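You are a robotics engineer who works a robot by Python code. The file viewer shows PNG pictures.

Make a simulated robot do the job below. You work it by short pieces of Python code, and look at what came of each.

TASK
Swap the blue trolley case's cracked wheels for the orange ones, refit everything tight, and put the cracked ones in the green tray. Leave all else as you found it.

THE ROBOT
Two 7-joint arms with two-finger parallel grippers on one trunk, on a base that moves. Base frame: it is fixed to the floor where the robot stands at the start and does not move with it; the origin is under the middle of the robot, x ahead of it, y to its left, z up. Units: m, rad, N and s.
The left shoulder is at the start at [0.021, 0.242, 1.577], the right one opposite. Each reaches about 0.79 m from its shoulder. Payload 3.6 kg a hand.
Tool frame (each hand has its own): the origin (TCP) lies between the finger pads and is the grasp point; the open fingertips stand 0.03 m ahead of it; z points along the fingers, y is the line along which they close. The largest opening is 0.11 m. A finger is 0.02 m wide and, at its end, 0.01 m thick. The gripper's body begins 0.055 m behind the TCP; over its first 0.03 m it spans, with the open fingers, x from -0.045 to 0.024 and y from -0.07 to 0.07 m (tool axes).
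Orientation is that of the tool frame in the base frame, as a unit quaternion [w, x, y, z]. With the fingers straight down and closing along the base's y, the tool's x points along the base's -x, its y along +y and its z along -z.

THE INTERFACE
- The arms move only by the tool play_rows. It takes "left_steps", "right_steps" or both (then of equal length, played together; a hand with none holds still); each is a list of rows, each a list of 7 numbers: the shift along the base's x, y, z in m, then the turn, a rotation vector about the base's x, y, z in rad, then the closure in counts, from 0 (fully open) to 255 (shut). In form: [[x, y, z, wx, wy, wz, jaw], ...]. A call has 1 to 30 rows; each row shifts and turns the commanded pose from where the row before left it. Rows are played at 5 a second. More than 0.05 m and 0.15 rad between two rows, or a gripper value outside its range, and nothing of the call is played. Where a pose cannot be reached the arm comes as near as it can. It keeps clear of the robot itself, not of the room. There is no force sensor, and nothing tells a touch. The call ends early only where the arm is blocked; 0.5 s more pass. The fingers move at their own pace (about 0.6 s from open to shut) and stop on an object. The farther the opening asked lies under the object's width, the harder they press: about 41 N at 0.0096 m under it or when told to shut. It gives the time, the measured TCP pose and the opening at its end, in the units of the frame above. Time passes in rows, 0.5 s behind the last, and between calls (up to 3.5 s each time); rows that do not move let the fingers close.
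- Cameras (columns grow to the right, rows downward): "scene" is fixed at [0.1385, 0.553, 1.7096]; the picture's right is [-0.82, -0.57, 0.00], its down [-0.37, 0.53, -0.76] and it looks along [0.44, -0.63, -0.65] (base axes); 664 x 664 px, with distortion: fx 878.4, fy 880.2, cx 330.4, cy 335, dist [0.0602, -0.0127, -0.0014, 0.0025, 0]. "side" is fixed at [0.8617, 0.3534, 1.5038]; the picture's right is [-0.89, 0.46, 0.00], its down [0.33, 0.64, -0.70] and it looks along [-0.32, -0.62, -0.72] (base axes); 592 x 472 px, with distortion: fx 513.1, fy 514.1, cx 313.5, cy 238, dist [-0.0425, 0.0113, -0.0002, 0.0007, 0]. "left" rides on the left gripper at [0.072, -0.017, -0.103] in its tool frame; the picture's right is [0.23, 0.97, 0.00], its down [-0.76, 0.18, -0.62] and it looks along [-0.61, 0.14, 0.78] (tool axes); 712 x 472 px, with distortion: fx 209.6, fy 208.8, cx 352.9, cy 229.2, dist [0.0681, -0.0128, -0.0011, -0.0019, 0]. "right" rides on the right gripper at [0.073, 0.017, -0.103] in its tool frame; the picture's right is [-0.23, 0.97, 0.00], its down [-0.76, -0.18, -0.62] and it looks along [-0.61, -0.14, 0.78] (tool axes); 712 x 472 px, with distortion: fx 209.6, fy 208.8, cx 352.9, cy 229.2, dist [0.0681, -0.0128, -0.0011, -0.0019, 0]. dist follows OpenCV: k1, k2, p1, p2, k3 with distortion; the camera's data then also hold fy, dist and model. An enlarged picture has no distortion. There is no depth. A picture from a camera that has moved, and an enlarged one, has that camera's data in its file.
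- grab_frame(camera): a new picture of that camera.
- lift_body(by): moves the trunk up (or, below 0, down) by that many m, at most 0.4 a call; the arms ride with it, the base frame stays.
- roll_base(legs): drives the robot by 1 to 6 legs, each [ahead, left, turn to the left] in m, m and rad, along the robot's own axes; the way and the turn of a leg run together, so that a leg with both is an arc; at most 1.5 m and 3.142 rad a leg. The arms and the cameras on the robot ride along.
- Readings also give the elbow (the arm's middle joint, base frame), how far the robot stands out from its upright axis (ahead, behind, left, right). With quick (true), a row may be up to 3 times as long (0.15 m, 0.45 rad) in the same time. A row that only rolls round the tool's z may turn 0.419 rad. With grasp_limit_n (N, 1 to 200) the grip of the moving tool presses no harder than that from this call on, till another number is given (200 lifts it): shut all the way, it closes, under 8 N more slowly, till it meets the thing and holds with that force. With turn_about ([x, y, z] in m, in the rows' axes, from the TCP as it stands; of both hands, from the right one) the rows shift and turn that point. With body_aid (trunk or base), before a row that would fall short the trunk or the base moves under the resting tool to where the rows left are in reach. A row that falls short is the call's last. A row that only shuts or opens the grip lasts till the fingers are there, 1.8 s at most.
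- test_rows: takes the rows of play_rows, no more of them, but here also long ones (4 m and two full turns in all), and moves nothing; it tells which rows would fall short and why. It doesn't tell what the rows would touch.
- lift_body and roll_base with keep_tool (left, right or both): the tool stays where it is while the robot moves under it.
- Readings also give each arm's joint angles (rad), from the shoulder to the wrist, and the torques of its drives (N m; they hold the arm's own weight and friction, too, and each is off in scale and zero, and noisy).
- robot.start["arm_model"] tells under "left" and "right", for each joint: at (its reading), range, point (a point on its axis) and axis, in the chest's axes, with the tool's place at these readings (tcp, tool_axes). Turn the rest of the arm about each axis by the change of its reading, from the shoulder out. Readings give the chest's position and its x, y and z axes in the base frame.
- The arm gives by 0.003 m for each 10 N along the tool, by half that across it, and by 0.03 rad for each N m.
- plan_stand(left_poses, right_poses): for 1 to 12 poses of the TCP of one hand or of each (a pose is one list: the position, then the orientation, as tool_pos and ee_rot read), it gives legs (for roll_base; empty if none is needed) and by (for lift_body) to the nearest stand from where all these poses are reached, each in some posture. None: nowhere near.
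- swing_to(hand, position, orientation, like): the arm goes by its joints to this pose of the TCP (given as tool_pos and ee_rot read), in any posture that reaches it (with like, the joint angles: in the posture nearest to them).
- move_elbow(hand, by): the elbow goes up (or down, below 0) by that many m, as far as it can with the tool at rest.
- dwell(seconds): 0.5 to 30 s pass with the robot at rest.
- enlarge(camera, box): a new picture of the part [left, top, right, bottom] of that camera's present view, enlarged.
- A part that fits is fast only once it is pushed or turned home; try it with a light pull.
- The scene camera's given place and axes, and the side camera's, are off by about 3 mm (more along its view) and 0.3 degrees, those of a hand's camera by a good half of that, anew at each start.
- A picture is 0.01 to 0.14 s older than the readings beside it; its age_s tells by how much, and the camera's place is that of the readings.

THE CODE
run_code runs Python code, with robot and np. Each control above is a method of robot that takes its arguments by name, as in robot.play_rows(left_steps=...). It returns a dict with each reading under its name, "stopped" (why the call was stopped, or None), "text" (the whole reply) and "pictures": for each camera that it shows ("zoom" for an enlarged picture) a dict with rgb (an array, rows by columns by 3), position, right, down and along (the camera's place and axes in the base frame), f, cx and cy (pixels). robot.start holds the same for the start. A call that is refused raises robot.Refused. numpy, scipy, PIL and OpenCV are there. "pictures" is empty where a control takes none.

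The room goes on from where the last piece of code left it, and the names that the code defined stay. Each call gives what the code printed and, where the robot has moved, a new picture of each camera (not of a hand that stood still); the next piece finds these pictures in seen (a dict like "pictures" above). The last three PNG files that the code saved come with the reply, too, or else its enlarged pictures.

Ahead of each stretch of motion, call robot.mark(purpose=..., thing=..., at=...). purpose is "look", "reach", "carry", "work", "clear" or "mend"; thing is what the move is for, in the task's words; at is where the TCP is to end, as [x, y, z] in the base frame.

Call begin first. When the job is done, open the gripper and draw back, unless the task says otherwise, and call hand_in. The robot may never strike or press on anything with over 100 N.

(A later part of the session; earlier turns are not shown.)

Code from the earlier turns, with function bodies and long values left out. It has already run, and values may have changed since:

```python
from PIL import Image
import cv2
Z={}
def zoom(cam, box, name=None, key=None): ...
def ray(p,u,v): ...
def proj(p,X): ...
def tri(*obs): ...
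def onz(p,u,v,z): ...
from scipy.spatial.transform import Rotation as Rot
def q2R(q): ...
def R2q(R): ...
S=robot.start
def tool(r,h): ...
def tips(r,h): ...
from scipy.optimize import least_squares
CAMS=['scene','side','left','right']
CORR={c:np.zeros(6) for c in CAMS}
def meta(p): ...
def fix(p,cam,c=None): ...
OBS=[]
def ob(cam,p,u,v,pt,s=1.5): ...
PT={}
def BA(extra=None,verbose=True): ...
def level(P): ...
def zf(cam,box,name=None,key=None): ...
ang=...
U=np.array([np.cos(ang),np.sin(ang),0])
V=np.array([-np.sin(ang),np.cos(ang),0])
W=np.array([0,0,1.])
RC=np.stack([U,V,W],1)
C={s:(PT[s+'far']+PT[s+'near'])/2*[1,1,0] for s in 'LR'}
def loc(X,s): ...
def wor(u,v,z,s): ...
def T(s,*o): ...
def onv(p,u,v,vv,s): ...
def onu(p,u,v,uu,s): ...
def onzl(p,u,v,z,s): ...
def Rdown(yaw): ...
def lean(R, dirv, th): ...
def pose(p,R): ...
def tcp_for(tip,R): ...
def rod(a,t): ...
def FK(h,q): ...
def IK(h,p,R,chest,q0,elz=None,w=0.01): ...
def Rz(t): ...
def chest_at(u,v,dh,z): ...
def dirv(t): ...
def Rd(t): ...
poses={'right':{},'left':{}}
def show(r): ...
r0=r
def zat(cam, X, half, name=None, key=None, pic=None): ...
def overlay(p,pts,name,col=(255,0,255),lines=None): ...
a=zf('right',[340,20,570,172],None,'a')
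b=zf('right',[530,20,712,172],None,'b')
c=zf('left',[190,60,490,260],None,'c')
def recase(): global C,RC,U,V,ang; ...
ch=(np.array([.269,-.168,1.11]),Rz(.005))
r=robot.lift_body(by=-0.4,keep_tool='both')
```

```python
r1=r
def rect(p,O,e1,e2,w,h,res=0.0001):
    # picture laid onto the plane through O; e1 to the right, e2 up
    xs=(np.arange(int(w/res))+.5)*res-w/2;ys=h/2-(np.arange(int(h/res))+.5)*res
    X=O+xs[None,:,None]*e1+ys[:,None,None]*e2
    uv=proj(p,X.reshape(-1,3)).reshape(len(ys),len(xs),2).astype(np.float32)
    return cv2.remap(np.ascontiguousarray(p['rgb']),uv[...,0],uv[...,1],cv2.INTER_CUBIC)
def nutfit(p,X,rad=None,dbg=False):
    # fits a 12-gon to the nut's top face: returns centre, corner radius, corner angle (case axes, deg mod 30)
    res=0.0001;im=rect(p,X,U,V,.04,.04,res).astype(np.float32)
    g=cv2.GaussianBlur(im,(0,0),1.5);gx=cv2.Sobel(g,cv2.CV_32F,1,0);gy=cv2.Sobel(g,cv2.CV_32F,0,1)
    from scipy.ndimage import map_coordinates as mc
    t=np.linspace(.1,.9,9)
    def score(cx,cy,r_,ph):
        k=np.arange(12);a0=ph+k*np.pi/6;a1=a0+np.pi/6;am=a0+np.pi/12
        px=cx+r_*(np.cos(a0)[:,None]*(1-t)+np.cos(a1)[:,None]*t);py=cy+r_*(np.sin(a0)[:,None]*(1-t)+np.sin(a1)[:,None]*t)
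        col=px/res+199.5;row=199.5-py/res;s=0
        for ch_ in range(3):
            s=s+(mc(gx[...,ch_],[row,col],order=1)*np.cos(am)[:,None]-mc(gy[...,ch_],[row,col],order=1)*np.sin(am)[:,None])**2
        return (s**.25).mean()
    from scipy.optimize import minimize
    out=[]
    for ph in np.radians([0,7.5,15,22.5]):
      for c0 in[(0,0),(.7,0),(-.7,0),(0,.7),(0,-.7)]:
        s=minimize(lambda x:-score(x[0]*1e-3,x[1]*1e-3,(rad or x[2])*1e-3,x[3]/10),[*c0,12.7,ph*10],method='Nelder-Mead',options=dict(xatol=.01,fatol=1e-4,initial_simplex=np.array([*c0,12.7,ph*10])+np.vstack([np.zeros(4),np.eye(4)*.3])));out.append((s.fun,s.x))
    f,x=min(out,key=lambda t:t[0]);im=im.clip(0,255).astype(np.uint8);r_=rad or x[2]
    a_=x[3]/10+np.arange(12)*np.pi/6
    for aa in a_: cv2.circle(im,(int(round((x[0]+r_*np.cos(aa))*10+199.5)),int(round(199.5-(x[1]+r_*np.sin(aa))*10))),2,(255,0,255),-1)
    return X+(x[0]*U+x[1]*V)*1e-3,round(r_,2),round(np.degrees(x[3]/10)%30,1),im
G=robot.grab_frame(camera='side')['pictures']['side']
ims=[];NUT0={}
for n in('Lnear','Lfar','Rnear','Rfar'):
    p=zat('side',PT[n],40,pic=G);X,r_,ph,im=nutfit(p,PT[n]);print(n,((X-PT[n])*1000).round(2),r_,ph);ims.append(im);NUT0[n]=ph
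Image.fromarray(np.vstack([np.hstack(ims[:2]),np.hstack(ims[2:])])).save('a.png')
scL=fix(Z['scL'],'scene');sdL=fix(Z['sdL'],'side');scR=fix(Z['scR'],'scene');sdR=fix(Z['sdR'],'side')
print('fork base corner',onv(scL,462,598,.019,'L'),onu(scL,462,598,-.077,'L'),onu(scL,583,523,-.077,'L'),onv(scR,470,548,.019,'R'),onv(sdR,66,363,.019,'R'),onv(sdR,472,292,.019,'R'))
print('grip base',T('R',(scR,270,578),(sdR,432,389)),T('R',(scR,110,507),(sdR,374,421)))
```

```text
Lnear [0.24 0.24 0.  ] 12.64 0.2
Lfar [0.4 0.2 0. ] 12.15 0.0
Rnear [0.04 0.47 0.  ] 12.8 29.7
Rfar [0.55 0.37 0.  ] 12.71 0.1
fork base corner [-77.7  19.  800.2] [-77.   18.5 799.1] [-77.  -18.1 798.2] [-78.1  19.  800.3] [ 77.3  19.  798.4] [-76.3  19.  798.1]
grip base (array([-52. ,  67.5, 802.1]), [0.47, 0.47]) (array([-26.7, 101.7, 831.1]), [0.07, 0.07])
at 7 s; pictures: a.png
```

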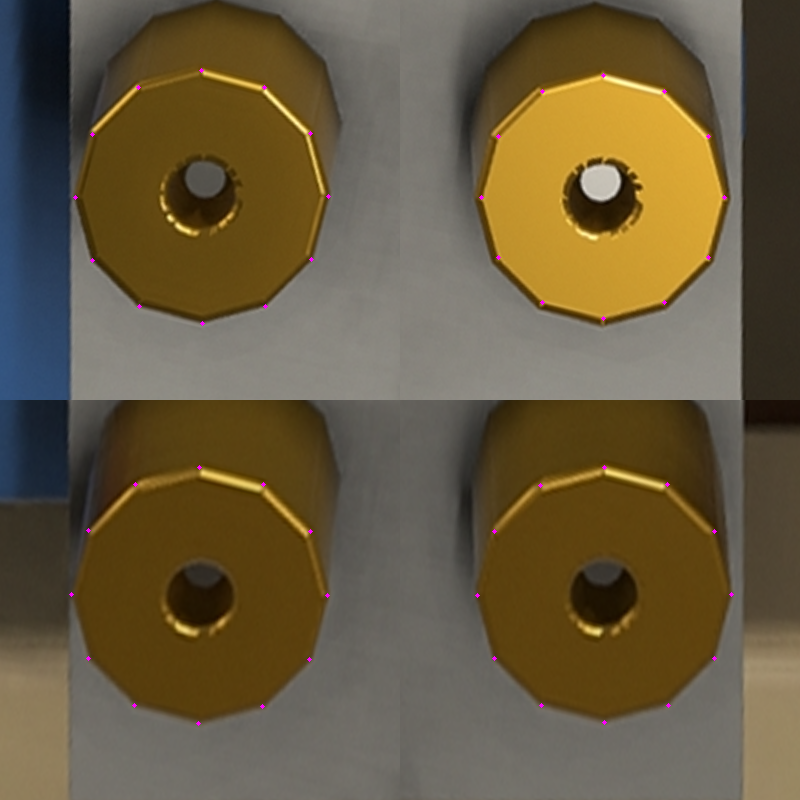

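```python
LAST=r1
CMD={h:[*tool(r1,h),0.0] for h in('left','right')}
def jaw(o): return float(np.clip(255*(1-o/0.11),0,255))
def rv(R): return Rot.from_matrix(R).as_rotvec()
def ease(n,k=0.25):
    # trapezoid speed profile, n steps
    t=(np.arange(n)+.5)/n;v=np.minimum(1,np.minimum(t,1-t)/max(k,1e-6)*.7+.3);return np.cumsum(v)/v.sum()
def seg(start,p,R,j,n,k=0.25,rot=None,via=None):
    # poses from start=(p,R,j); rot: explicit rotation vector (for turns over 180 deg); via: Bezier control points
    p0,R0,j0=start;w=rv(R@R0.T) if rot is None else np.array(rot);out=[]
    P=[p0]+list(via or [])+[np.array(p)]
    def bez(s):
        Q=[np.array(x) for x in P]
        while len(Q)>1: Q=[(1-s)*Q[i]+s*Q[i+1] for i in range(len(Q)-1)]
        return Q[0]
    for s in ease(n,k):
        Rs=Rot.from_rotvec(w*s).as_matrix()
        if rot is not None:
            res=rv(R@(Rot.from_rotvec(w).as_matrix()@R0).T);Rs=Rot.from_rotvec(res*s).as_matrix()@Rs
        out.append((bez(s),Rs@R0,j0+(j-j0)*s))
    return out
def torows(start,ps):
    rows=[];p0,R0,_=start
    for p,R,j in ps:
        rows.append([float(x) for x in(*(p-p0),*rv(R@R0.T),round(float(j),1))]);p0,R0=p,R
    return rows
def build(left=None,right=None):
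    n=max(len(left or []),len(right or []));kw={}
    for h,ps in(('left',left),('right',right)):
        if ps:
            ps=list(ps)+[ps[-1]]*(n-len(ps));kw[h+'_steps']=torows(CMD[h],ps)
    return kw,n
def test(left=None,right=None):
    kw,n=build(left,right)
    for k,v in kw.items():
        v=np.array(v);print(k,len(v),'max step',np.linalg.norm(v[:,:3],axis=1).max().round(4),np.linalg.norm(v[:,3:6],axis=1).max().round(3))
    if n>30:
        st=int(np.ceil(n/30));left=left and (left[::-1][::st][::-1]);right=right and (right[::-1][::st][::-1]);kw,n=build(left,right)
    t=robot.test_rows(**kw);print(t['text']);return t
def play(left=None,right=None,quiet=False,**opt):
    global LAST
    kw,n=build(left,right)
    m=int(np.ceil(n/30));sz=int(np.ceil(n/m))
    for i in range(0,n,sz):
        r=robot.play_rows(**{k:v[i:i+sz] for k,v in kw.items()},**opt);LAST=r
        for h,ps in(('left',left),('right',right)):
            if ps: CMD[h]=list(ps[min(i+sz,len(ps))-1])
        odd=[l for l in r['text'].splitlines() if not l.split(':')[0] in r]
        if r['stopped'] or any('reach' in l or 'block' in l or 'short' in l for l in odd):
            print('!!',r['stopped'],odd);st(r);raise RuntimeError('move fell short')
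        if odd: print(odd)
    if not quiet: st(r,[h for h,ps in(('left',left),('right',right)) if ps])
    return r
def st(r,hs=('left','right')):
    for h in hs:
        p,R=tool(r,h);tip=p+R[:,2]*.03;s_='L' if loc(tip,'R')[1]>.135 else 'R'
        print(f"t={r['time_s']} {h} tip[{s_}]",(loc(tip,s_)*1000).round(1),'err',((p-CMD[h][0])@RC*1000).round(1),'rot',(rv(R@CMD[h][1].T)@RC*1000).round(0),'open',r[h+'_opening'],'\n    q',r[h+'_joint angles'],'tq',r[h+'_joint torques'],'elb',(loc(r[h+'_elbow'],'R')*1000).round())
rad=np.radians
NUT={'Lnear':wor(-.062,0,0,'L'),'Lfar':wor(.062,0,0,'L'),'Rnear':wor(-.062,0,0,'R'),'Rfar':wor(.062,0,0,'R')}
for n in NUT: NUT[n]=NUT[n]+0.0002*U+0.0002*V
up=lambda z:np.array([0,0,z])
pl=seg(CMD['left'],NUT['Lnear']+up(.93),Rd(rad(-45)),jaw(.045),30,k=0.05,rot=[0,0,rad(-238.5)])
pr=seg(CMD['right'],NUT['Rnear']+up(.93),Rd(rad(165)),jaw(.045),14)
t=test(pl,pr)
```

```text
left_steps 30 max step 0.0051 0.143
right_steps 30 max step 0.0147 0.043
every row is in reach
at 7 s; pictures: scene, side
```

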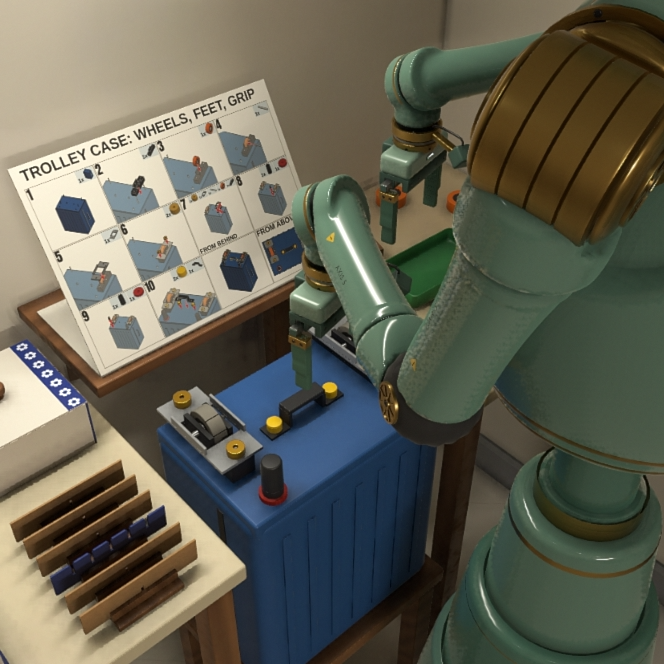

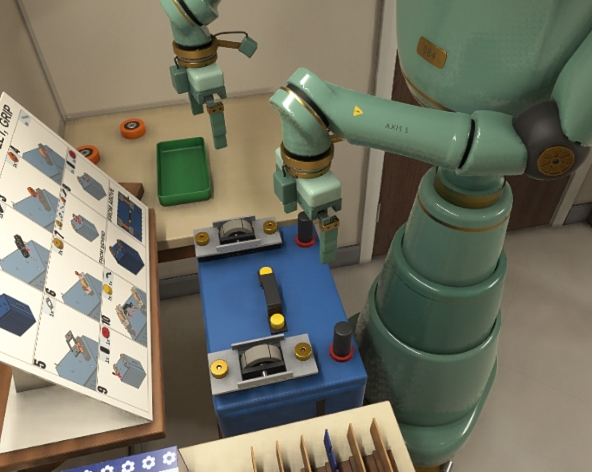

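```python
robot.mark(purpose='reach',thing="the near nuts of both wheel housings",at=list(map(float,NUT['Lnear']+up(.93))))
r=play(pl,pr)
r=robot.lift_body(by=-0.24,keep_tool='both');LAST=r;print(r['text']);st(r)
```

```text
t=13.7 left tip[L] [-63.2   2.2 900.9] err [-1.5  1.9  0.9] rot [ 3. -3.  4.] open 0.0448 
    q [0.721, 0.396, -1.283, 1.25, 1.265, -1.487, -2.876] tq [11.88, 0.35, 4.62, 3.17, -0.08, 0.05, -0.2] elb [-297.  409. 1228.]
t=13.7 right tip[R] [-60.7   0.6 898.7] err [ 1.   0.4 -1.3] rot [-0. -2. -1.] open 0.0447 
    q [0.494, 0.377, -1.117, 1.475, 1.112, -1.679, 1.955] tq [10.65, -0.28, 3.17, 4.78, 0.02, -0.03, -0.12] elb [-186. -254. 1190.]
time_s: 17.9
left_tool_pos: [0.6871, -0.0169, 0.9315]
left_ee_rot: [-0.001, 0.874, -0.487, 0.002]
left_opening: 0.0448
left_joint angles: [1.201, 0.661, -1.264, 2.004, 1.941, -2.128, -2.175]
left_joint torques: [11.97, -0.01, 6.43, 1.44, -0.12, 0.04, -0.28]
left_elbow: [0.5677, 0.247, 1.0888]
right_tool_pos: [0.6235, -0.2802, 0.9291]
right_ee_rot: [0.002, 0.247, 0.969, 0.0]
right_opening: 0.0447
right_joint angles: [1.035, 0.574, -1.176, 2.197, 2.012, -2.389, 2.845]
right_joint torques: [11.45, 0.32, 5.19, 3.08, 0.02, 0.02, -0.16]
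right_elbow: [0.5589, -0.5554, 1.0457]
trunk travel left (down, up): [-0.324, 0.439]
robot x, y, heading: [0.2698, -0.1656, 0.006]
stands out: [0.496, 0.3, 0.48, 0.459]
chest position: [0.3162, -0.1651, 1.2107]
chest axes: [[0.9918, 0.0048, -0.128], [-0.0048, 1.0, 0.0], [0.128, 0.0006, 0.9918]]
t=17.9 left tip[L] [-61.5   1.3 901.5] err [0.1 1.1 1.5] rot [ 1. -4.  5.] open 0.0448 
    q [1.201, 0.661, -1.264, 2.004, 1.941, -2.128, -2.175] tq [11.97, -0.01, 6.43, 1.44, -0.12, 0.04, -0.28] elb [-239.  500. 1089.]
t=17.9 right tip[R] [-61.5   0.4 899.1] err [ 0.1  0.2 -0.9] rot [-0. -4. -1.] open 0.0447 
    q [1.035, 0.574, -1.176, 2.197, 2.012, -2.389, 2.845] tq [11.45, 0.32, 5.19, 3.08, 0.02, 0.02, -0.16] elb [ -60. -282. 1046.]
at 18 s; pictures: scene, right, left, side
```

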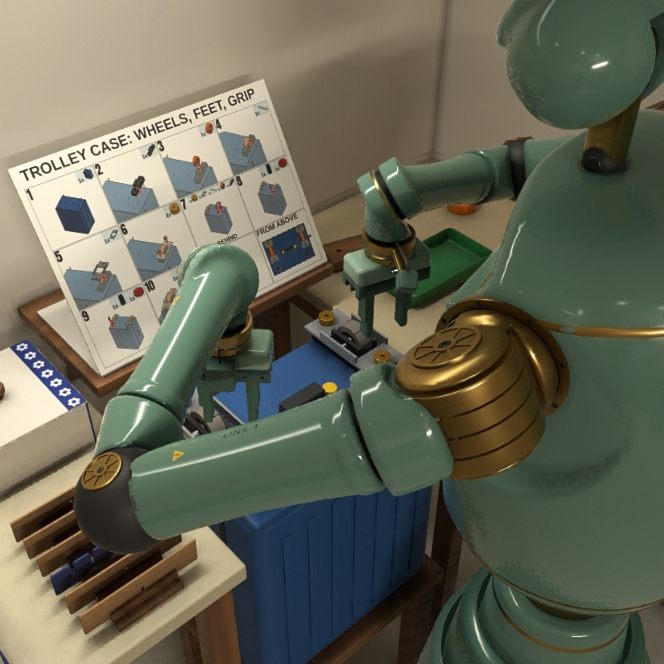

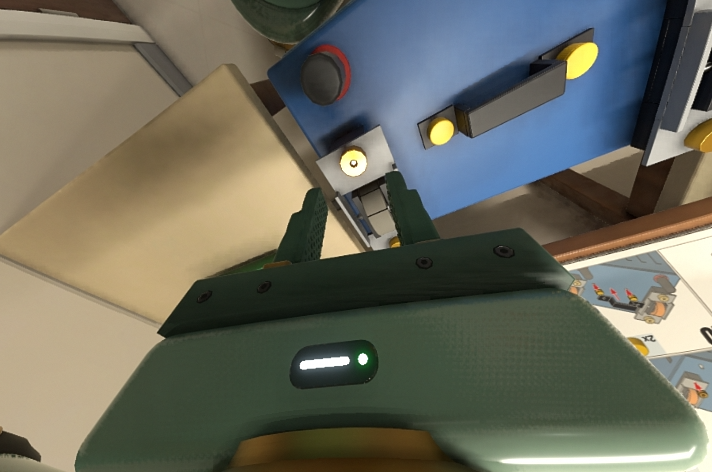

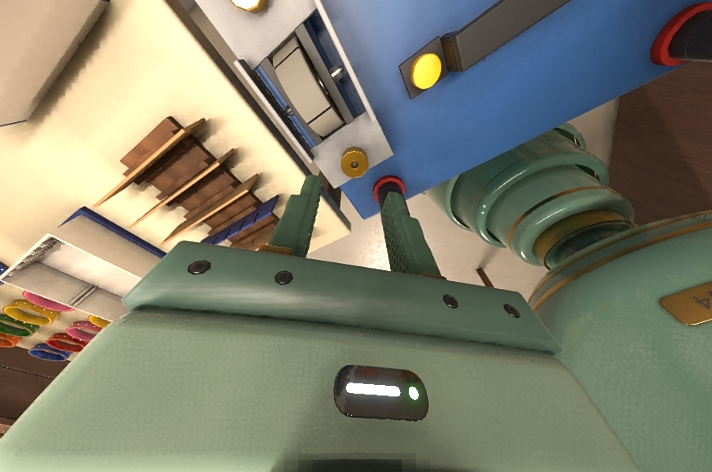

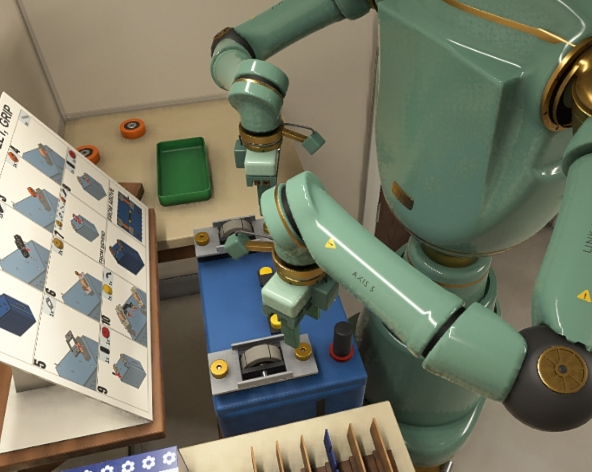

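```python
def fingerlines(r,h,o=None):
    p,R=tool(r,h);o=(r[h+'_opening'] if o is None else o)/2;L=[]
    for sgn in(-1,1):
        L.append([p+R@np.array([x,sgn*o,z]) for x,z in[(-.01,0),(-.01,.03),(.01,.03),(.01,0)]])
    return L
for h,n,f in(('left','Lnear','a.png'),('right','Rnear','b.png')):
    p=zf(h,[293,135,413,215] if h=='left' else [295,135,415,215],None,h)
    X,r_,ph,im=nutfit(p,NUT[n]+up(.8457));print(h,((X-NUT[n])@RC*1000).round(2),r_,ph)
    overlay(p,[NUT[n]+up(.8457)],f,lines=fingerlines(LAST,h))
p=zat('side',NUT['Lnear']+up(.88),49);overlay(p,[NUT['Lnear']+up(.8457)],'c.png',lines=fingerlines(LAST,'left'))
```

```text
left [ -1.96   1.   845.7 ] 12.62 29.9
right [ -0.41  -0.95 845.7 ] 12.01 29.8
at 18 s; pictures: a.png, b.png, c.png
```

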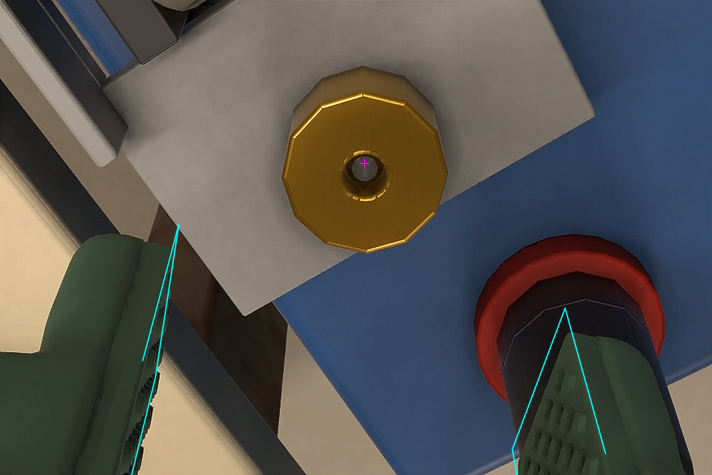

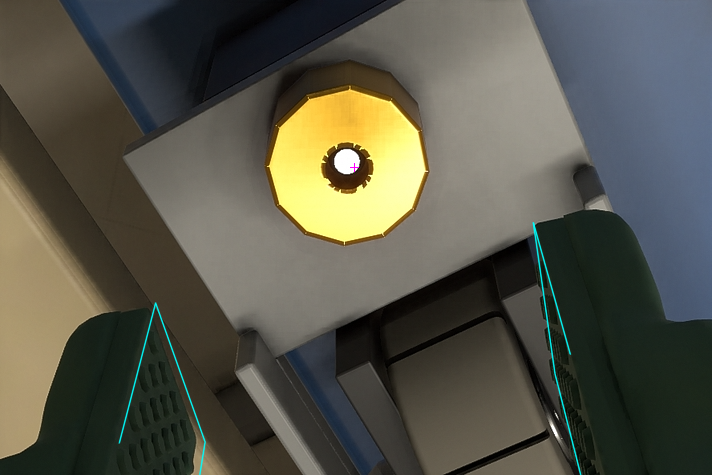

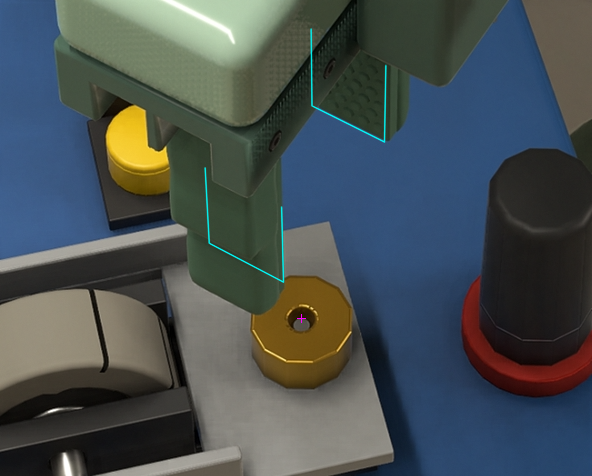

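```python
for i in range(2):
    g=robot.grab_frame(camera='left');print(g['text']);print(g.keys())
    p=g['pictures']['left']
    P_,R_=tool(LAST,'left');print(R_.T@(p['position']-P_),R_.T@p['along'],R_.T@p['right'])
for rr in(S,r0,r1,LAST):
  for h in('left','right'):
    if h in rr['pictures']:
        p=rr['pictures'][h];P_,R_=tool(rr,h);print(h,R_.T@(p['position']-P_),R_.T@p['along'],R_.T@p['right'])
p=Z['left']['raw'];P_,R_=tool(LAST,'left');print(R_.T@(p['position']-P_),R_.T@p['along'],R_.T@p['right'])
p=Z['right']['raw'];P_,R_=tool(LAST,'right');print(R_.T@(p['position']-P_),R_.T@p['along'],R_.T@p['right'])
```

```text
taken
dict_keys(['stopped', 'text', 'taken', 'pictures'])
[ 0.0715 -0.0166 -0.1027] [-0.6079  0.1426  0.781 ] [0.2287 0.9735 0.0004]
taken
dict_keys(['stopped', 'text', 'taken', 'pictures'])
[ 0.0715 -0.0166 -0.1027] [-0.6079  0.1426  0.781 ] [0.2287 0.9735 0.0004]
left [ 0.0738 -0.0171 -0.1027] [-0.6071  0.1411  0.7819] [0.2296 0.9732 0.0026]
right [ 0.0733  0.0168 -0.1038] [-0.6068 -0.1455  0.7814] [-0.2289  0.9734  0.0034]
[ 0.0715 -0.0166 -0.1027] [-0.6079  0.1426  0.781 ] [0.2287 0.9735 0.0004]
[ 0.0729  0.0158 -0.1039] [-0.6051 -0.1425  0.7833] [-0.2266  0.974   0.002 ]
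at 18 s; pictures: none, as the robot has not moved
```

```python
for h in('left','right'):
    m=[o[1] for o in OBS if o[0]==h][-1];P_,R_=tool(r0,h);print(h,R_.T@(m['position']-P_),R_.T@m['along'],R_.T@m['right'])
def fkw(r,h):
    cR=np.array(r['chest axes']).T;p,R,_,_=FK(h,np.array(r[h+'_joint angles']));return np.array(r['chest position'])+cR@p,cR@R
for rr in(S,r0,r1,LAST):
    print([((fkw(rr,h)[0]-tool(rr,h)[0])*1000).round(1) for h in('left','right')])
# fingertip corners as the cameras see them, turned into tool coordinates by the stated mounts
MOUNT={'left':(np.array([.072,-.017,-.103]),np.array([[.2287,.9735,0.],[-.7603,.1786,-.6245],[-.6079,.1426,.781]]).T),
       'right':(np.array([.073,.017,-.103]),np.array([[-.2275,.9738,0.],[-.761,-.178,-.624],[-.6065,-.1425,.782]]).T)}
def tooldir(h,p,u,v):
    t,M=MOUNT[h];d=M@np.array([(u-p['cx'])/p['f'],(v-p['cy'])/p['f'],1]);return (t+d*(0.03-t[2])/d[2])*1000
print([tooldir('left',Z['lF'],*x).round(1) for x in[(196,169),(195,117),(498,229),(521,187)]])
print([tooldir('left',Z['left'],*x).round(1) for x in[(172,245),(570,333)]])
print([tooldir('right',Z['rF'],*x).round(1) for x in[(191,241),(169,198),(490,181),(489,129)]])
print([tooldir('right',Z['right'],*x).round(1) for x in[(154,307),(536,222)]])
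```

```text
left [ 0.0721 -0.0172 -0.1035] [-0.604   0.142   0.7843] [ 0.2288  0.9734 -0.    ]
right [ 0.0733  0.0161 -0.1043] [-0.6066 -0.1398  0.7826] [-0.2257  0.9742 -0.0009]
[array([-1.3,  0.3, -0.4]), array([-0.4, -0.1, -0.2])]
[array([-0.7, -0.7,  1.2]), array([-1.2, -1.2,  2.2])]
[array([-0.4,  0.7,  1.3]), array([-0.8, -0.9, -0.1])]
[array([-1.4,  1.6,  0.7]), array([-0. ,  1.4,  1.3])]
[array([-11.6, -55.6,  30. ]), array([  7.5, -55.8,  30. ]), array([-11.6,  57.1,  30. ]), array([ 7.5, 57.2, 30. ])]
[array([  7.9, -23.3,  30. ]), array([ 7.7, 24.4, 30. ])]
[array([ -7.5, -52.9,  30. ]), array([ 11.4, -52.8,  30. ]), array([-7.4, 56.7, 30. ]), array([11.3, 56.3, 30. ])]
[array([ 11.5, -20.2,  30. ]), array([11.7, 24.8, 30. ])]
at 18 s; pictures: none, as the robot has not moved
```

```python
def orth(M):
    U_,_,Vt=np.linalg.svd(M);return U_@Vt
def camM(p): return orth(np.stack([p['right'],p['down'],p['along']],1).astype(float))
al=np.array([-.6063,.1421,.7824]);ri=np.array([.2282,.9736,0.])
NOM={'left':(np.array([.0725,-.0168,-.1034]),orth(np.stack([ri,np.cross(al,ri),al],1)))}
al=al*[1,-1,1];ri=ri*[-1,1,1];NOM['right']=(np.array([.0725,.0168,-.1034]),orth(np.stack([ri,np.cross(al,ri),al],1)))
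def tool_from_cam(h,p):
    t,M=NOM[h];R=camM(p)@M.T;return np.array(p['position'])-R@t,R
def true_mount(h,c=None):
    c=CORR[h] if c is None else c;t,M=NOM[h];return t+M@c[:3],M@Rot.from_rotvec(c[3:]).as_matrix()
def handcam(h,p,P,R,c=None):
    t,M=true_mount(h,c);q=dict(p);q['position']=P+R@t;q['right'],q['down'],q['along']=(R@M).T;return q
STN={}
def station(name,h,r,p): STN[(name,h)]=dict(tcp=tool(r,h),cam=tool_from_cam(h,p),d=np.zeros(6))
for h in('left','right'):
    station('S',h,S,S['pictures'][h]);station('r0',h,r0,[o[1] for o in OBS if o[0]==h][-1]);station('h1',h,LAST,Z[h]['raw'])
O2=[]  # cam, meta, station or None, u, v, point (name | ('tool',station,hand,xyz)), sigma
for cam,m,u,v,pt,s_ in OBS:
    if isinstance(pt,str):
        stn=None if cam in('scene','side') else ('S' if np.linalg.norm(m['position']-S['pictures'][cam]['position'])<.01 else 'r0')
        O2.append((cam,m,stn,u,v,pt,s_ if stn is None else 1.2))
def tp(stn,h,x,y): return ('tool',stn,h,np.array([x,y,.0297]))
w_=.0097
for (cam,k,h,stn,pts,s_) in[('scene','scFR','right',None,[(464,294,-w_,-.055),(565,330,w_,-.055)],3),('side','sdFR','right',None,[(113,235,-w_,-.055),(168,219,w_,-.055)],2),('side','sdFL','left',None,[(116,200,-w_,-.055),(163,182,w_,-.055)],2),
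     ('right','rF','right','S',[(191,241,-w_,-.055),(169,198,w_,-.055),(490,181,-w_,.055),(489,129,w_,.055)],1.5),('left','lF','left','S',[(196,169,-w_,-.055),(195,117,w_,-.055),(498,229,-w_,.055),(521,187,w_,.055)],1.5)]:
    for u,v,x,y in pts: O2.append((cam,meta(Z[k]),stn,u,v,tp('S',h,x,y),s_))
for h,pts in(('left',[(172,245,w_,-.0228),(570,333,w_,.0228)]),('right',[(154,307,w_,-.0228),(536,222,w_,.0228)])):
    for u,v,x,y in pts: O2.append((h,Z[h]['raw'],'h1',u,v,tp('h1',h,x,y),4))
for n,uv in dict(Lnear=(365,174),Lc3=(594,116),Lc4=(245,315)).items(): O2.append(('left',Z['left']['raw'],'h1',*uv,n,2))
for n,uv in dict(Rnear=(347,166),Rc3=(124,154)).items(): O2.append(('right',Z['right']['raw'],'h1',*uv,n,2))
def BA2(sc_=(.0004,.0015),st_=(.0004,.0015),verbose=True):
    names=sorted({o[5] for o in O2 if isinstance(o[5],str)});keys=list(STN)
    x0=np.concatenate([CORR[c] for c in CAMS]+[STN[k]['d'] for k in keys]+[PT[n] for n in names]);n0=24+6*len(keys)
    def f(x):
        Cc={c:x[6*i:6*i+6] for i,c in enumerate(CAMS)};P={n:x[n0+3*i:n0+3+3*i] for i,n in enumerate(names)};T_={};pri=[]
        for i,k in enumerate(keys):
            d=x[24+6*i:30+6*i];p,R=STN[k]['cam'];p=p+d[:3];R=Rot.from_rotvec(d[3:]).as_matrix()@R;T_[k]=(p,R)
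            pri+=list(d[:3]/sc_[0])+list(d[3:]/sc_[1])+list((p-STN[k]['tcp'][0])/st_[0])+list(rv(R@STN[k]['tcp'][1].T)/st_[1])
        r=[];cache={}
        for cam,m,stn,u,v,pt,s_ in O2:
            X=P[pt] if isinstance(pt,str) else T_[(pt[1],pt[2])][0]+T_[(pt[1],pt[2])][1]@pt[3]
            q=fix(m,cam,Cc[cam]) if stn is None else handcam(cam,m,*T_[(stn,cam)],Cc[cam])
            r+=list((proj(q,X)[0]-[u,v])/s_)
        for c in CAMS:
            k=1 if c in('scene','side') else .55
            r+=list(Cc[c]/(k*np.array([.003,.003,.005,.005,.005,.005])))
        return np.array(r+pri+list(level(P)))
    s=least_squares(f,x0,x_scale=1e-3,max_nfev=8)
    for i,c in enumerate(CAMS): CORR[c]=s.x[6*i:6*i+6].copy()
    for i,k in enumerate(keys): STN[k]['d']=s.x[24+6*i:30+6*i].copy()
    for i,n in enumerate(names): PT[n]=s.x[n0+3*i:n0+3+3*i].copy()
    print('cost',round(2*s.cost,1),'pix',round((s.fun[:2*len(O2)]**2).sum(),1))
    if verbose:
        for c in CAMS: print(c,(CORR[c]*1000).round(2))
        for k in keys: print(k,(STN[k]['d']*1000).round(2))
        for n in('Lnear','Lfar','Rnear','Rfar','w1','w2'): print(n,PT[n])
    return s
s=BA2((.00002,.0001),(.0006,.002),False)
s=BA2((.0006,.002),(.00002,.0001),False)
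s=BA2()
```

```text
cost 97.5 pix 48.9
cost 82.0 pix 32.7
cost 83.0 pix 31.8
scene [-1.95  0.61 -1.81 -8.02  2.94 -2.1 ]
side [-1.08  1.21  1.13 -0.47  1.99 -2.39]
left [-0.13 -1.59  2.06 -0.7  -1.43  0.09]
right [-1.54  1.57 -0.08 -0.5   1.28 -2.37]
('S', 'left') [ 0.47  0.22  0.43  1.12  0.71 -0.84]
('r0', 'left') [ 0.04  0.16  0.23  0.23 -1.79 -0.53]
('h1', 'left') [ 0.36 -0.64  0.27 -1.08 -0.62 -0.19]
('S', 'right') [ 0.38  0.3  -0.48  2.05  0.12  0.4 ]
('r0', 'right') [ 0.34  0.19 -0.44 -0.67  0.27 -0.69]
('h1', 'right') [ 0.56  0.48 -0.21  0.55 -1.31 -0.87]
Lnear [ 0.6863 -0.0181  0.8453]
Lfar [ 0.8068 -0.0472  0.8451]
Rnear [ 0.6226 -0.2809  0.8453]
Rfar [ 0.7431 -0.31    0.8452]
w1 [ 0.889  -0.7372  0.8004]
w2 [ 0.7652 -0.7992  0.8005]
at 18 s; pictures: none, as the robot has not moved
```

```python
recase()
NUT={'Lnear':wor(-.062,0,0,'L'),'Lfar':wor(.062,0,0,'L'),'Rnear':wor(-.062,0,0,'R'),'Rfar':wor(.062,0,0,'R')}
def stpose(k):
    p,R=STN[k]['cam'];d=STN[k]['d'];return p+d[:3],Rot.from_rotvec(d[3:]).as_matrix()@R
for h in('left','right'):
    p,R=stpose(('h1',h));print(h,((p-CMD[h][0])@RC*1000).round(2),(rv(R@CMD[h][1].T)@RC*1000).round(1));CMD[h][0]=p;CMD[h][1]=R
def spin(start,angle,dz=0,j=None,step=0.40):
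    n=int(np.ceil(abs(angle)/step));p,R,j0=start
    return [(p+up(dz*(i+1)/n),Rz(angle*(i+1)/n)@R,j0 if j is None else j) for i in range(n)]
ZG=.8645
pl=seg(CMD['left'],NUT['Lnear']+up(ZG),Rd(rad(-75)),jaw(.034),6)
pr=seg(CMD['right'],NUT['Rnear']+up(ZG),Rd(rad(165)),jaw(.034),6)
t=test(pl+spin(pl[-1],rad(300),.004),pr+spin(pr[-1],rad(300),.004))
t=test(pl+spin(pl[-1],rad(330),.004),pr+spin(pr[-1],rad(330),.004))
```

```text
-0.23726804758222442 {'L': array([ 0.7465, -0.0327,  0.    ]), 'R': array([ 0.6829, -0.2955,  0.    ])}
left [-0.4   1.24  1.19] [ 1.4 -3.6  5.3]
right [-0.22 -0.04 -0.74] [-0.4 -2.9 -0.3]
left_steps 20 max step 0.0132 0.374
right_steps 20 max step 0.0128 0.374
every row is in reach
left_steps 21 max step 0.0132 0.384
right_steps 21 max step 0.0128 0.384
every row is in reach
at 18 s; pictures: scene, side
```

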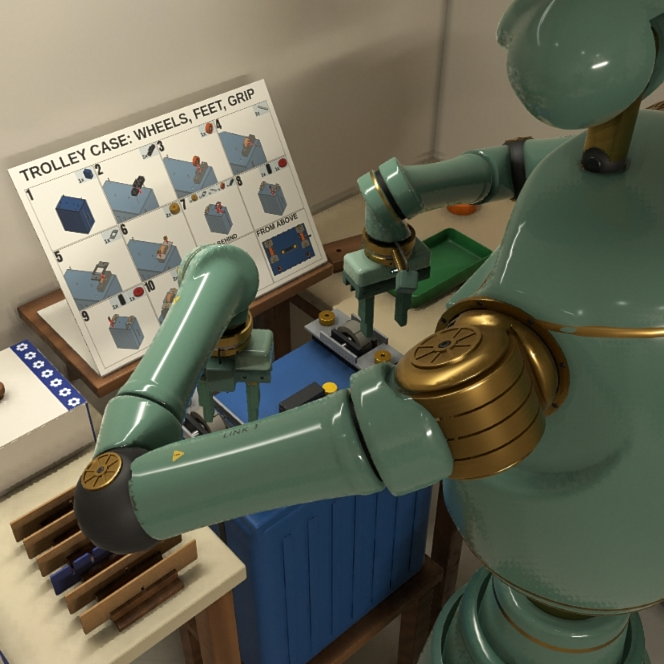

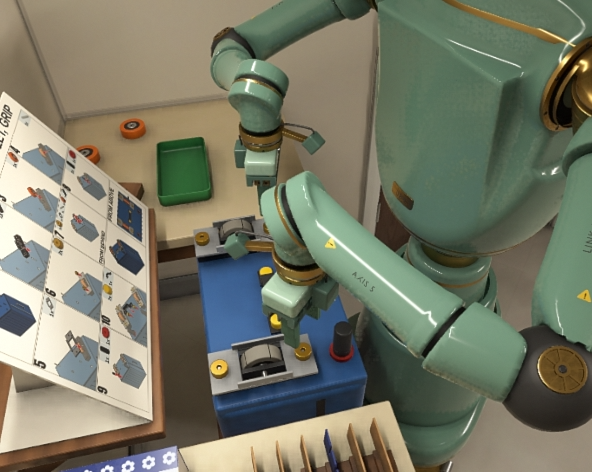

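```python
robot.mark(purpose='reach',thing="the near nuts of both wheel housings",at=list(map(float,NUT['Lnear']+up(ZG))))
pl=[(p,R,jaw(.034)) for p,R,j in pl];pr=[(p,R,jaw(.034)) for p,R,j in pr]
r=play(pl,pr)
def est(h,p=None):
    p=p or robot.grab_frame(camera=h)['pictures'][h]
    a,Ra=tool(LAST,h);b,Rb=tool_from_cam(h,p)
    return .6*a+.4*b,Rot.from_rotvec(.4*rv(Rb@Ra.T)).as_matrix()@Ra
def hz(h,box,name=None):
    p=zoom(h,box,name);P,R=est(h,p);q=handcam(h,p,P,R);q['P']=P;q['R']=R;return q
def flines(q,o):
    return [[q['P']+q['R']@np.array([x,s_*o/2,z]) for x,z in[(-.01,0),(-.01,.03),(.01,.03),(.01,0)]] for s_ in(-1,1)]
def ring(X,r_,n=12,ph=0): return [X+r_*(np.cos(ph+k*2*np.pi/n)*U+np.sin(ph+k*2*np.pi/n)*V) for k in range(n+1)]
BOX=[293,172,413,252]
def nutlook(h,X,z,name):
    q=hz(h,BOX);Xn,r_,ph,im=nutfit(q,np.array([X[0],X[1],z]))
    print(h,'nut-tool (u,v)',((Xn-q['P'])@RC*1000).round(2)[:2],'nut-model',((Xn-X)@RC*1000).round(2)[:2],'tipz',round((q['P']+.03*q['R'][:,2])[2]*1000,1),'r',r_,'ph',ph)
    overlay(q,[Xn],name,lines=flines(q,LAST[h+'_opening'])+[ring(np.array([X[0],X[1],z]),.013,12,rad(ph))]);return q,Xn
ql,_=nutlook('left',NUT['Lnear'],.8455,'a.png');qr,_=nutlook('right',NUT['Rnear'],.8455,'b.png')
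p=zat('side',NUT['Lnear']+up(.85),49,'c.png')
```

```text
t=19.4 left tip[L] [-64.3   0.1 834.5] err [-2.4  0.2  0. ] rot [-4. -2. -2.] open 0.0343 
    q [0.988, 0.618, -1.201, 1.909, 1.705, -2.056, -2.85] tq [10.77, 1.74, 5.75, 2.39, -0.12, -0.14, -0.24] elb [-260.  483. 1042.]
t=19.4 right tip[R] [-63.   -0.6 835.2] err [-1.  -0.6  0.7] rot [0. 2. 2.] open 0.0337 
    q [0.855, 0.564, -1.178, 2.101, 1.719, -2.255, 2.63] tq [10.12, 0.83, 4.84, 4.01, -0.04, -0.07, -0.12] elb [ -92. -284. 1010.]
left nut-tool (u,v) [0.85 0.97] nut-model [-1.64  1.04] tipz 834.8 r 12.72 ph 29.8
right nut-tool (u,v) [ 1.18 -0.47] nut-model [-0.11 -0.41] tipz 835.1 r 12.73 ph 0.2
at 19 s; pictures: scene, right, left, side, a.png, b.png, c.png
```

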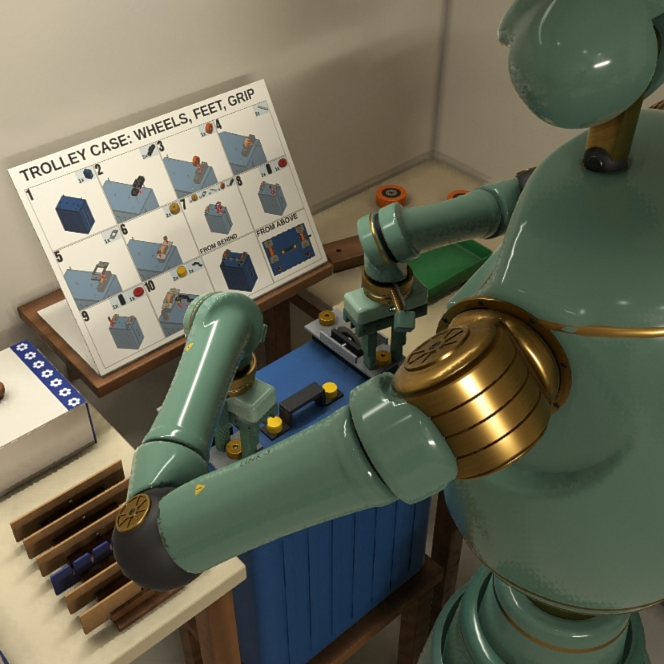

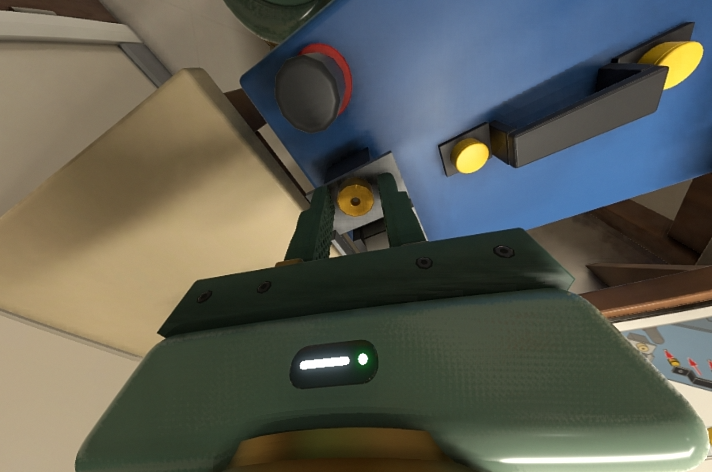

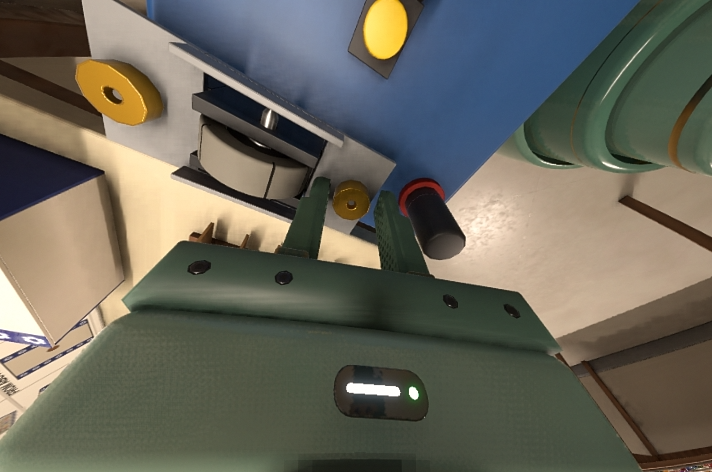

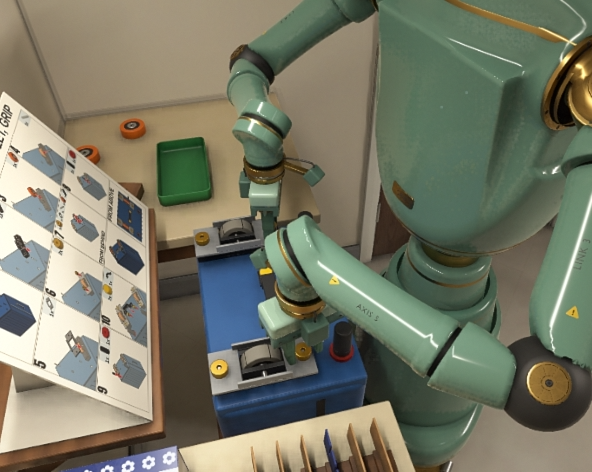

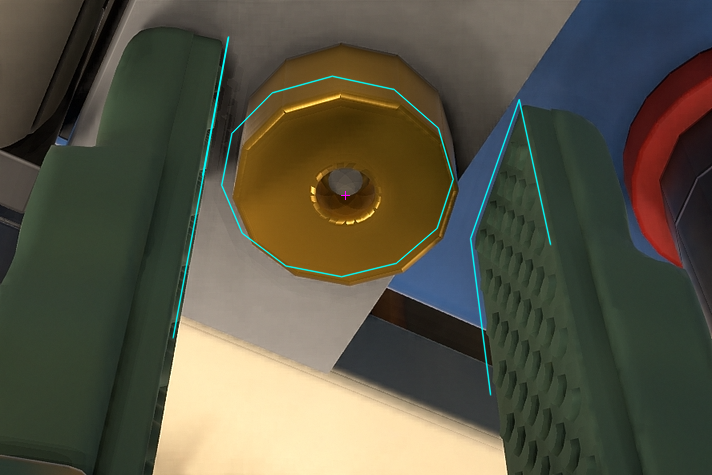

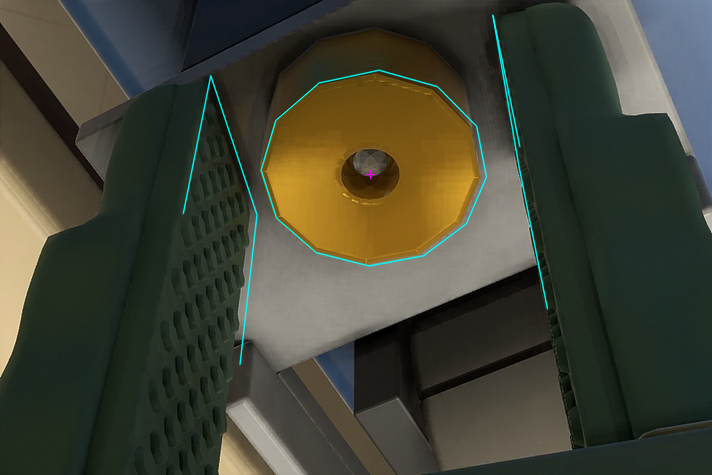

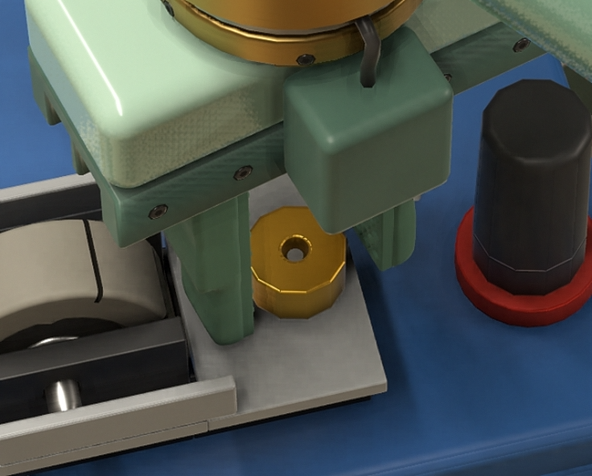

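```python
def sh(h,du=0,dv=0,dz=0,j=None,start=None):
    p,R,j0=start or CMD[h];return (p+(du*U+dv*V+dz*W)*1e-3,R,j0 if j is None else j)
robot.mark(purpose='work',thing="unscrew the near nuts",at=list(map(float,NUT['Lnear']+up(ZG))))
a=sh('left',.7,.6);b=sh('right',1.0,-.4)
pl=[a]+[(a[0],a[1],255)]*3;pr=[b]+[(b[0],b[1],255)]*3
r=play(pl,pr)
ql,_=nutlook('left',NUT['Lnear'],.8455,'a.png');qr,_=nutlook('right',NUT['Rnear'],.8455,'b.png')
q0l,q0r=ql,qr
r=play(spin(CMD['left'],rad(60),step=.21),spin(CMD['right'],rad(60),step=.21))
ql,_=nutlook('left',NUT['Lnear'],.8455,'a.png');qr,_=nutlook('right',NUT['Rnear'],.8455,'b.png')
Image.fromarray(np.vstack([np.hstack([q0l['rgb'],ql['rgb']]),np.hstack([q0r['rgb'],qr['rgb']])])).save('a.png')
p=zat('side',NUT['Lnear']+up(.85),49,'b.png');p=zat('scene',NUT['Rnear']+up(.85),55,'c.png')
```

```text
t=20.5 left tip[L] [-62.    0.2 835.2] err [-0.7 -0.3  0.7] rot [-2.  1. -2.] open 0.0241 
    q [0.991, 0.616, -1.203, 1.904, 1.71, -2.059, -2.85] tq [10.91, 2.33, 5.41, 2.12, 0.07, -0.4, -0.36] elb [-257.  485. 1042.]
t=20.5 right tip[R] [-62.5   1.4 835.1] err [-1.4  1.7  0.6] rot [2. 4. 2.] open 0.0237 
    q [0.855, 0.564, -1.175, 2.101, 1.719, -2.251, 2.627] tq [11.06, 1.92, 4.66, 2.93, -0.11, -0.72, -0.02] elb [ -92. -284. 1010.]
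left nut-tool (u,v) [-0.47  0.54] nut-model [-0.82  1.08] tipz 835.1 r 12.45 ph 29.2
right nut-tool (u,v) [ 0.52 -0.43] nut-model [0.46 0.24] tipz 835.2 r 12.71 ph 0.4
t=22.1 left tip[L] [-62.4  -0.1 835.3] err [-1.1 -0.6  0.8] rot [-2.  0. -0.] open 0.0241 
    q [1.037, 0.632, -1.258, 1.908, 1.709, -2.004, -1.808] tq [10.63, 2.79, 4.49, 1.45, -0.03, -0.55, -0.16] elb [-252.  488. 1052.]
t=22.1 right tip[R] [-62.5   1.1 835.2] err [-1.3  1.6  0.7] rot [-2.  8.  7.] open 0.0237 
    q [0.801, 0.541, -1.112, 2.1, 1.74, -2.335, 1.593] tq [9.67, 2.77, 4.74, 2.8, -0.43, -0.65, -0.16] elb [ -97. -283.  996.]
left nut-tool (u,v) [-0.6  -0.16] nut-model [-1.09 -0.01] tipz 835.4 r 12.71 ph 29.9
right nut-tool (u,v) [ 0.11 -0.02] nut-model [-0.05  0.28] tipz 834.9 r 12.33 ph 0.1
at 22 s; pictures: scene, right, left, side, a.png, b.png, c.png
```

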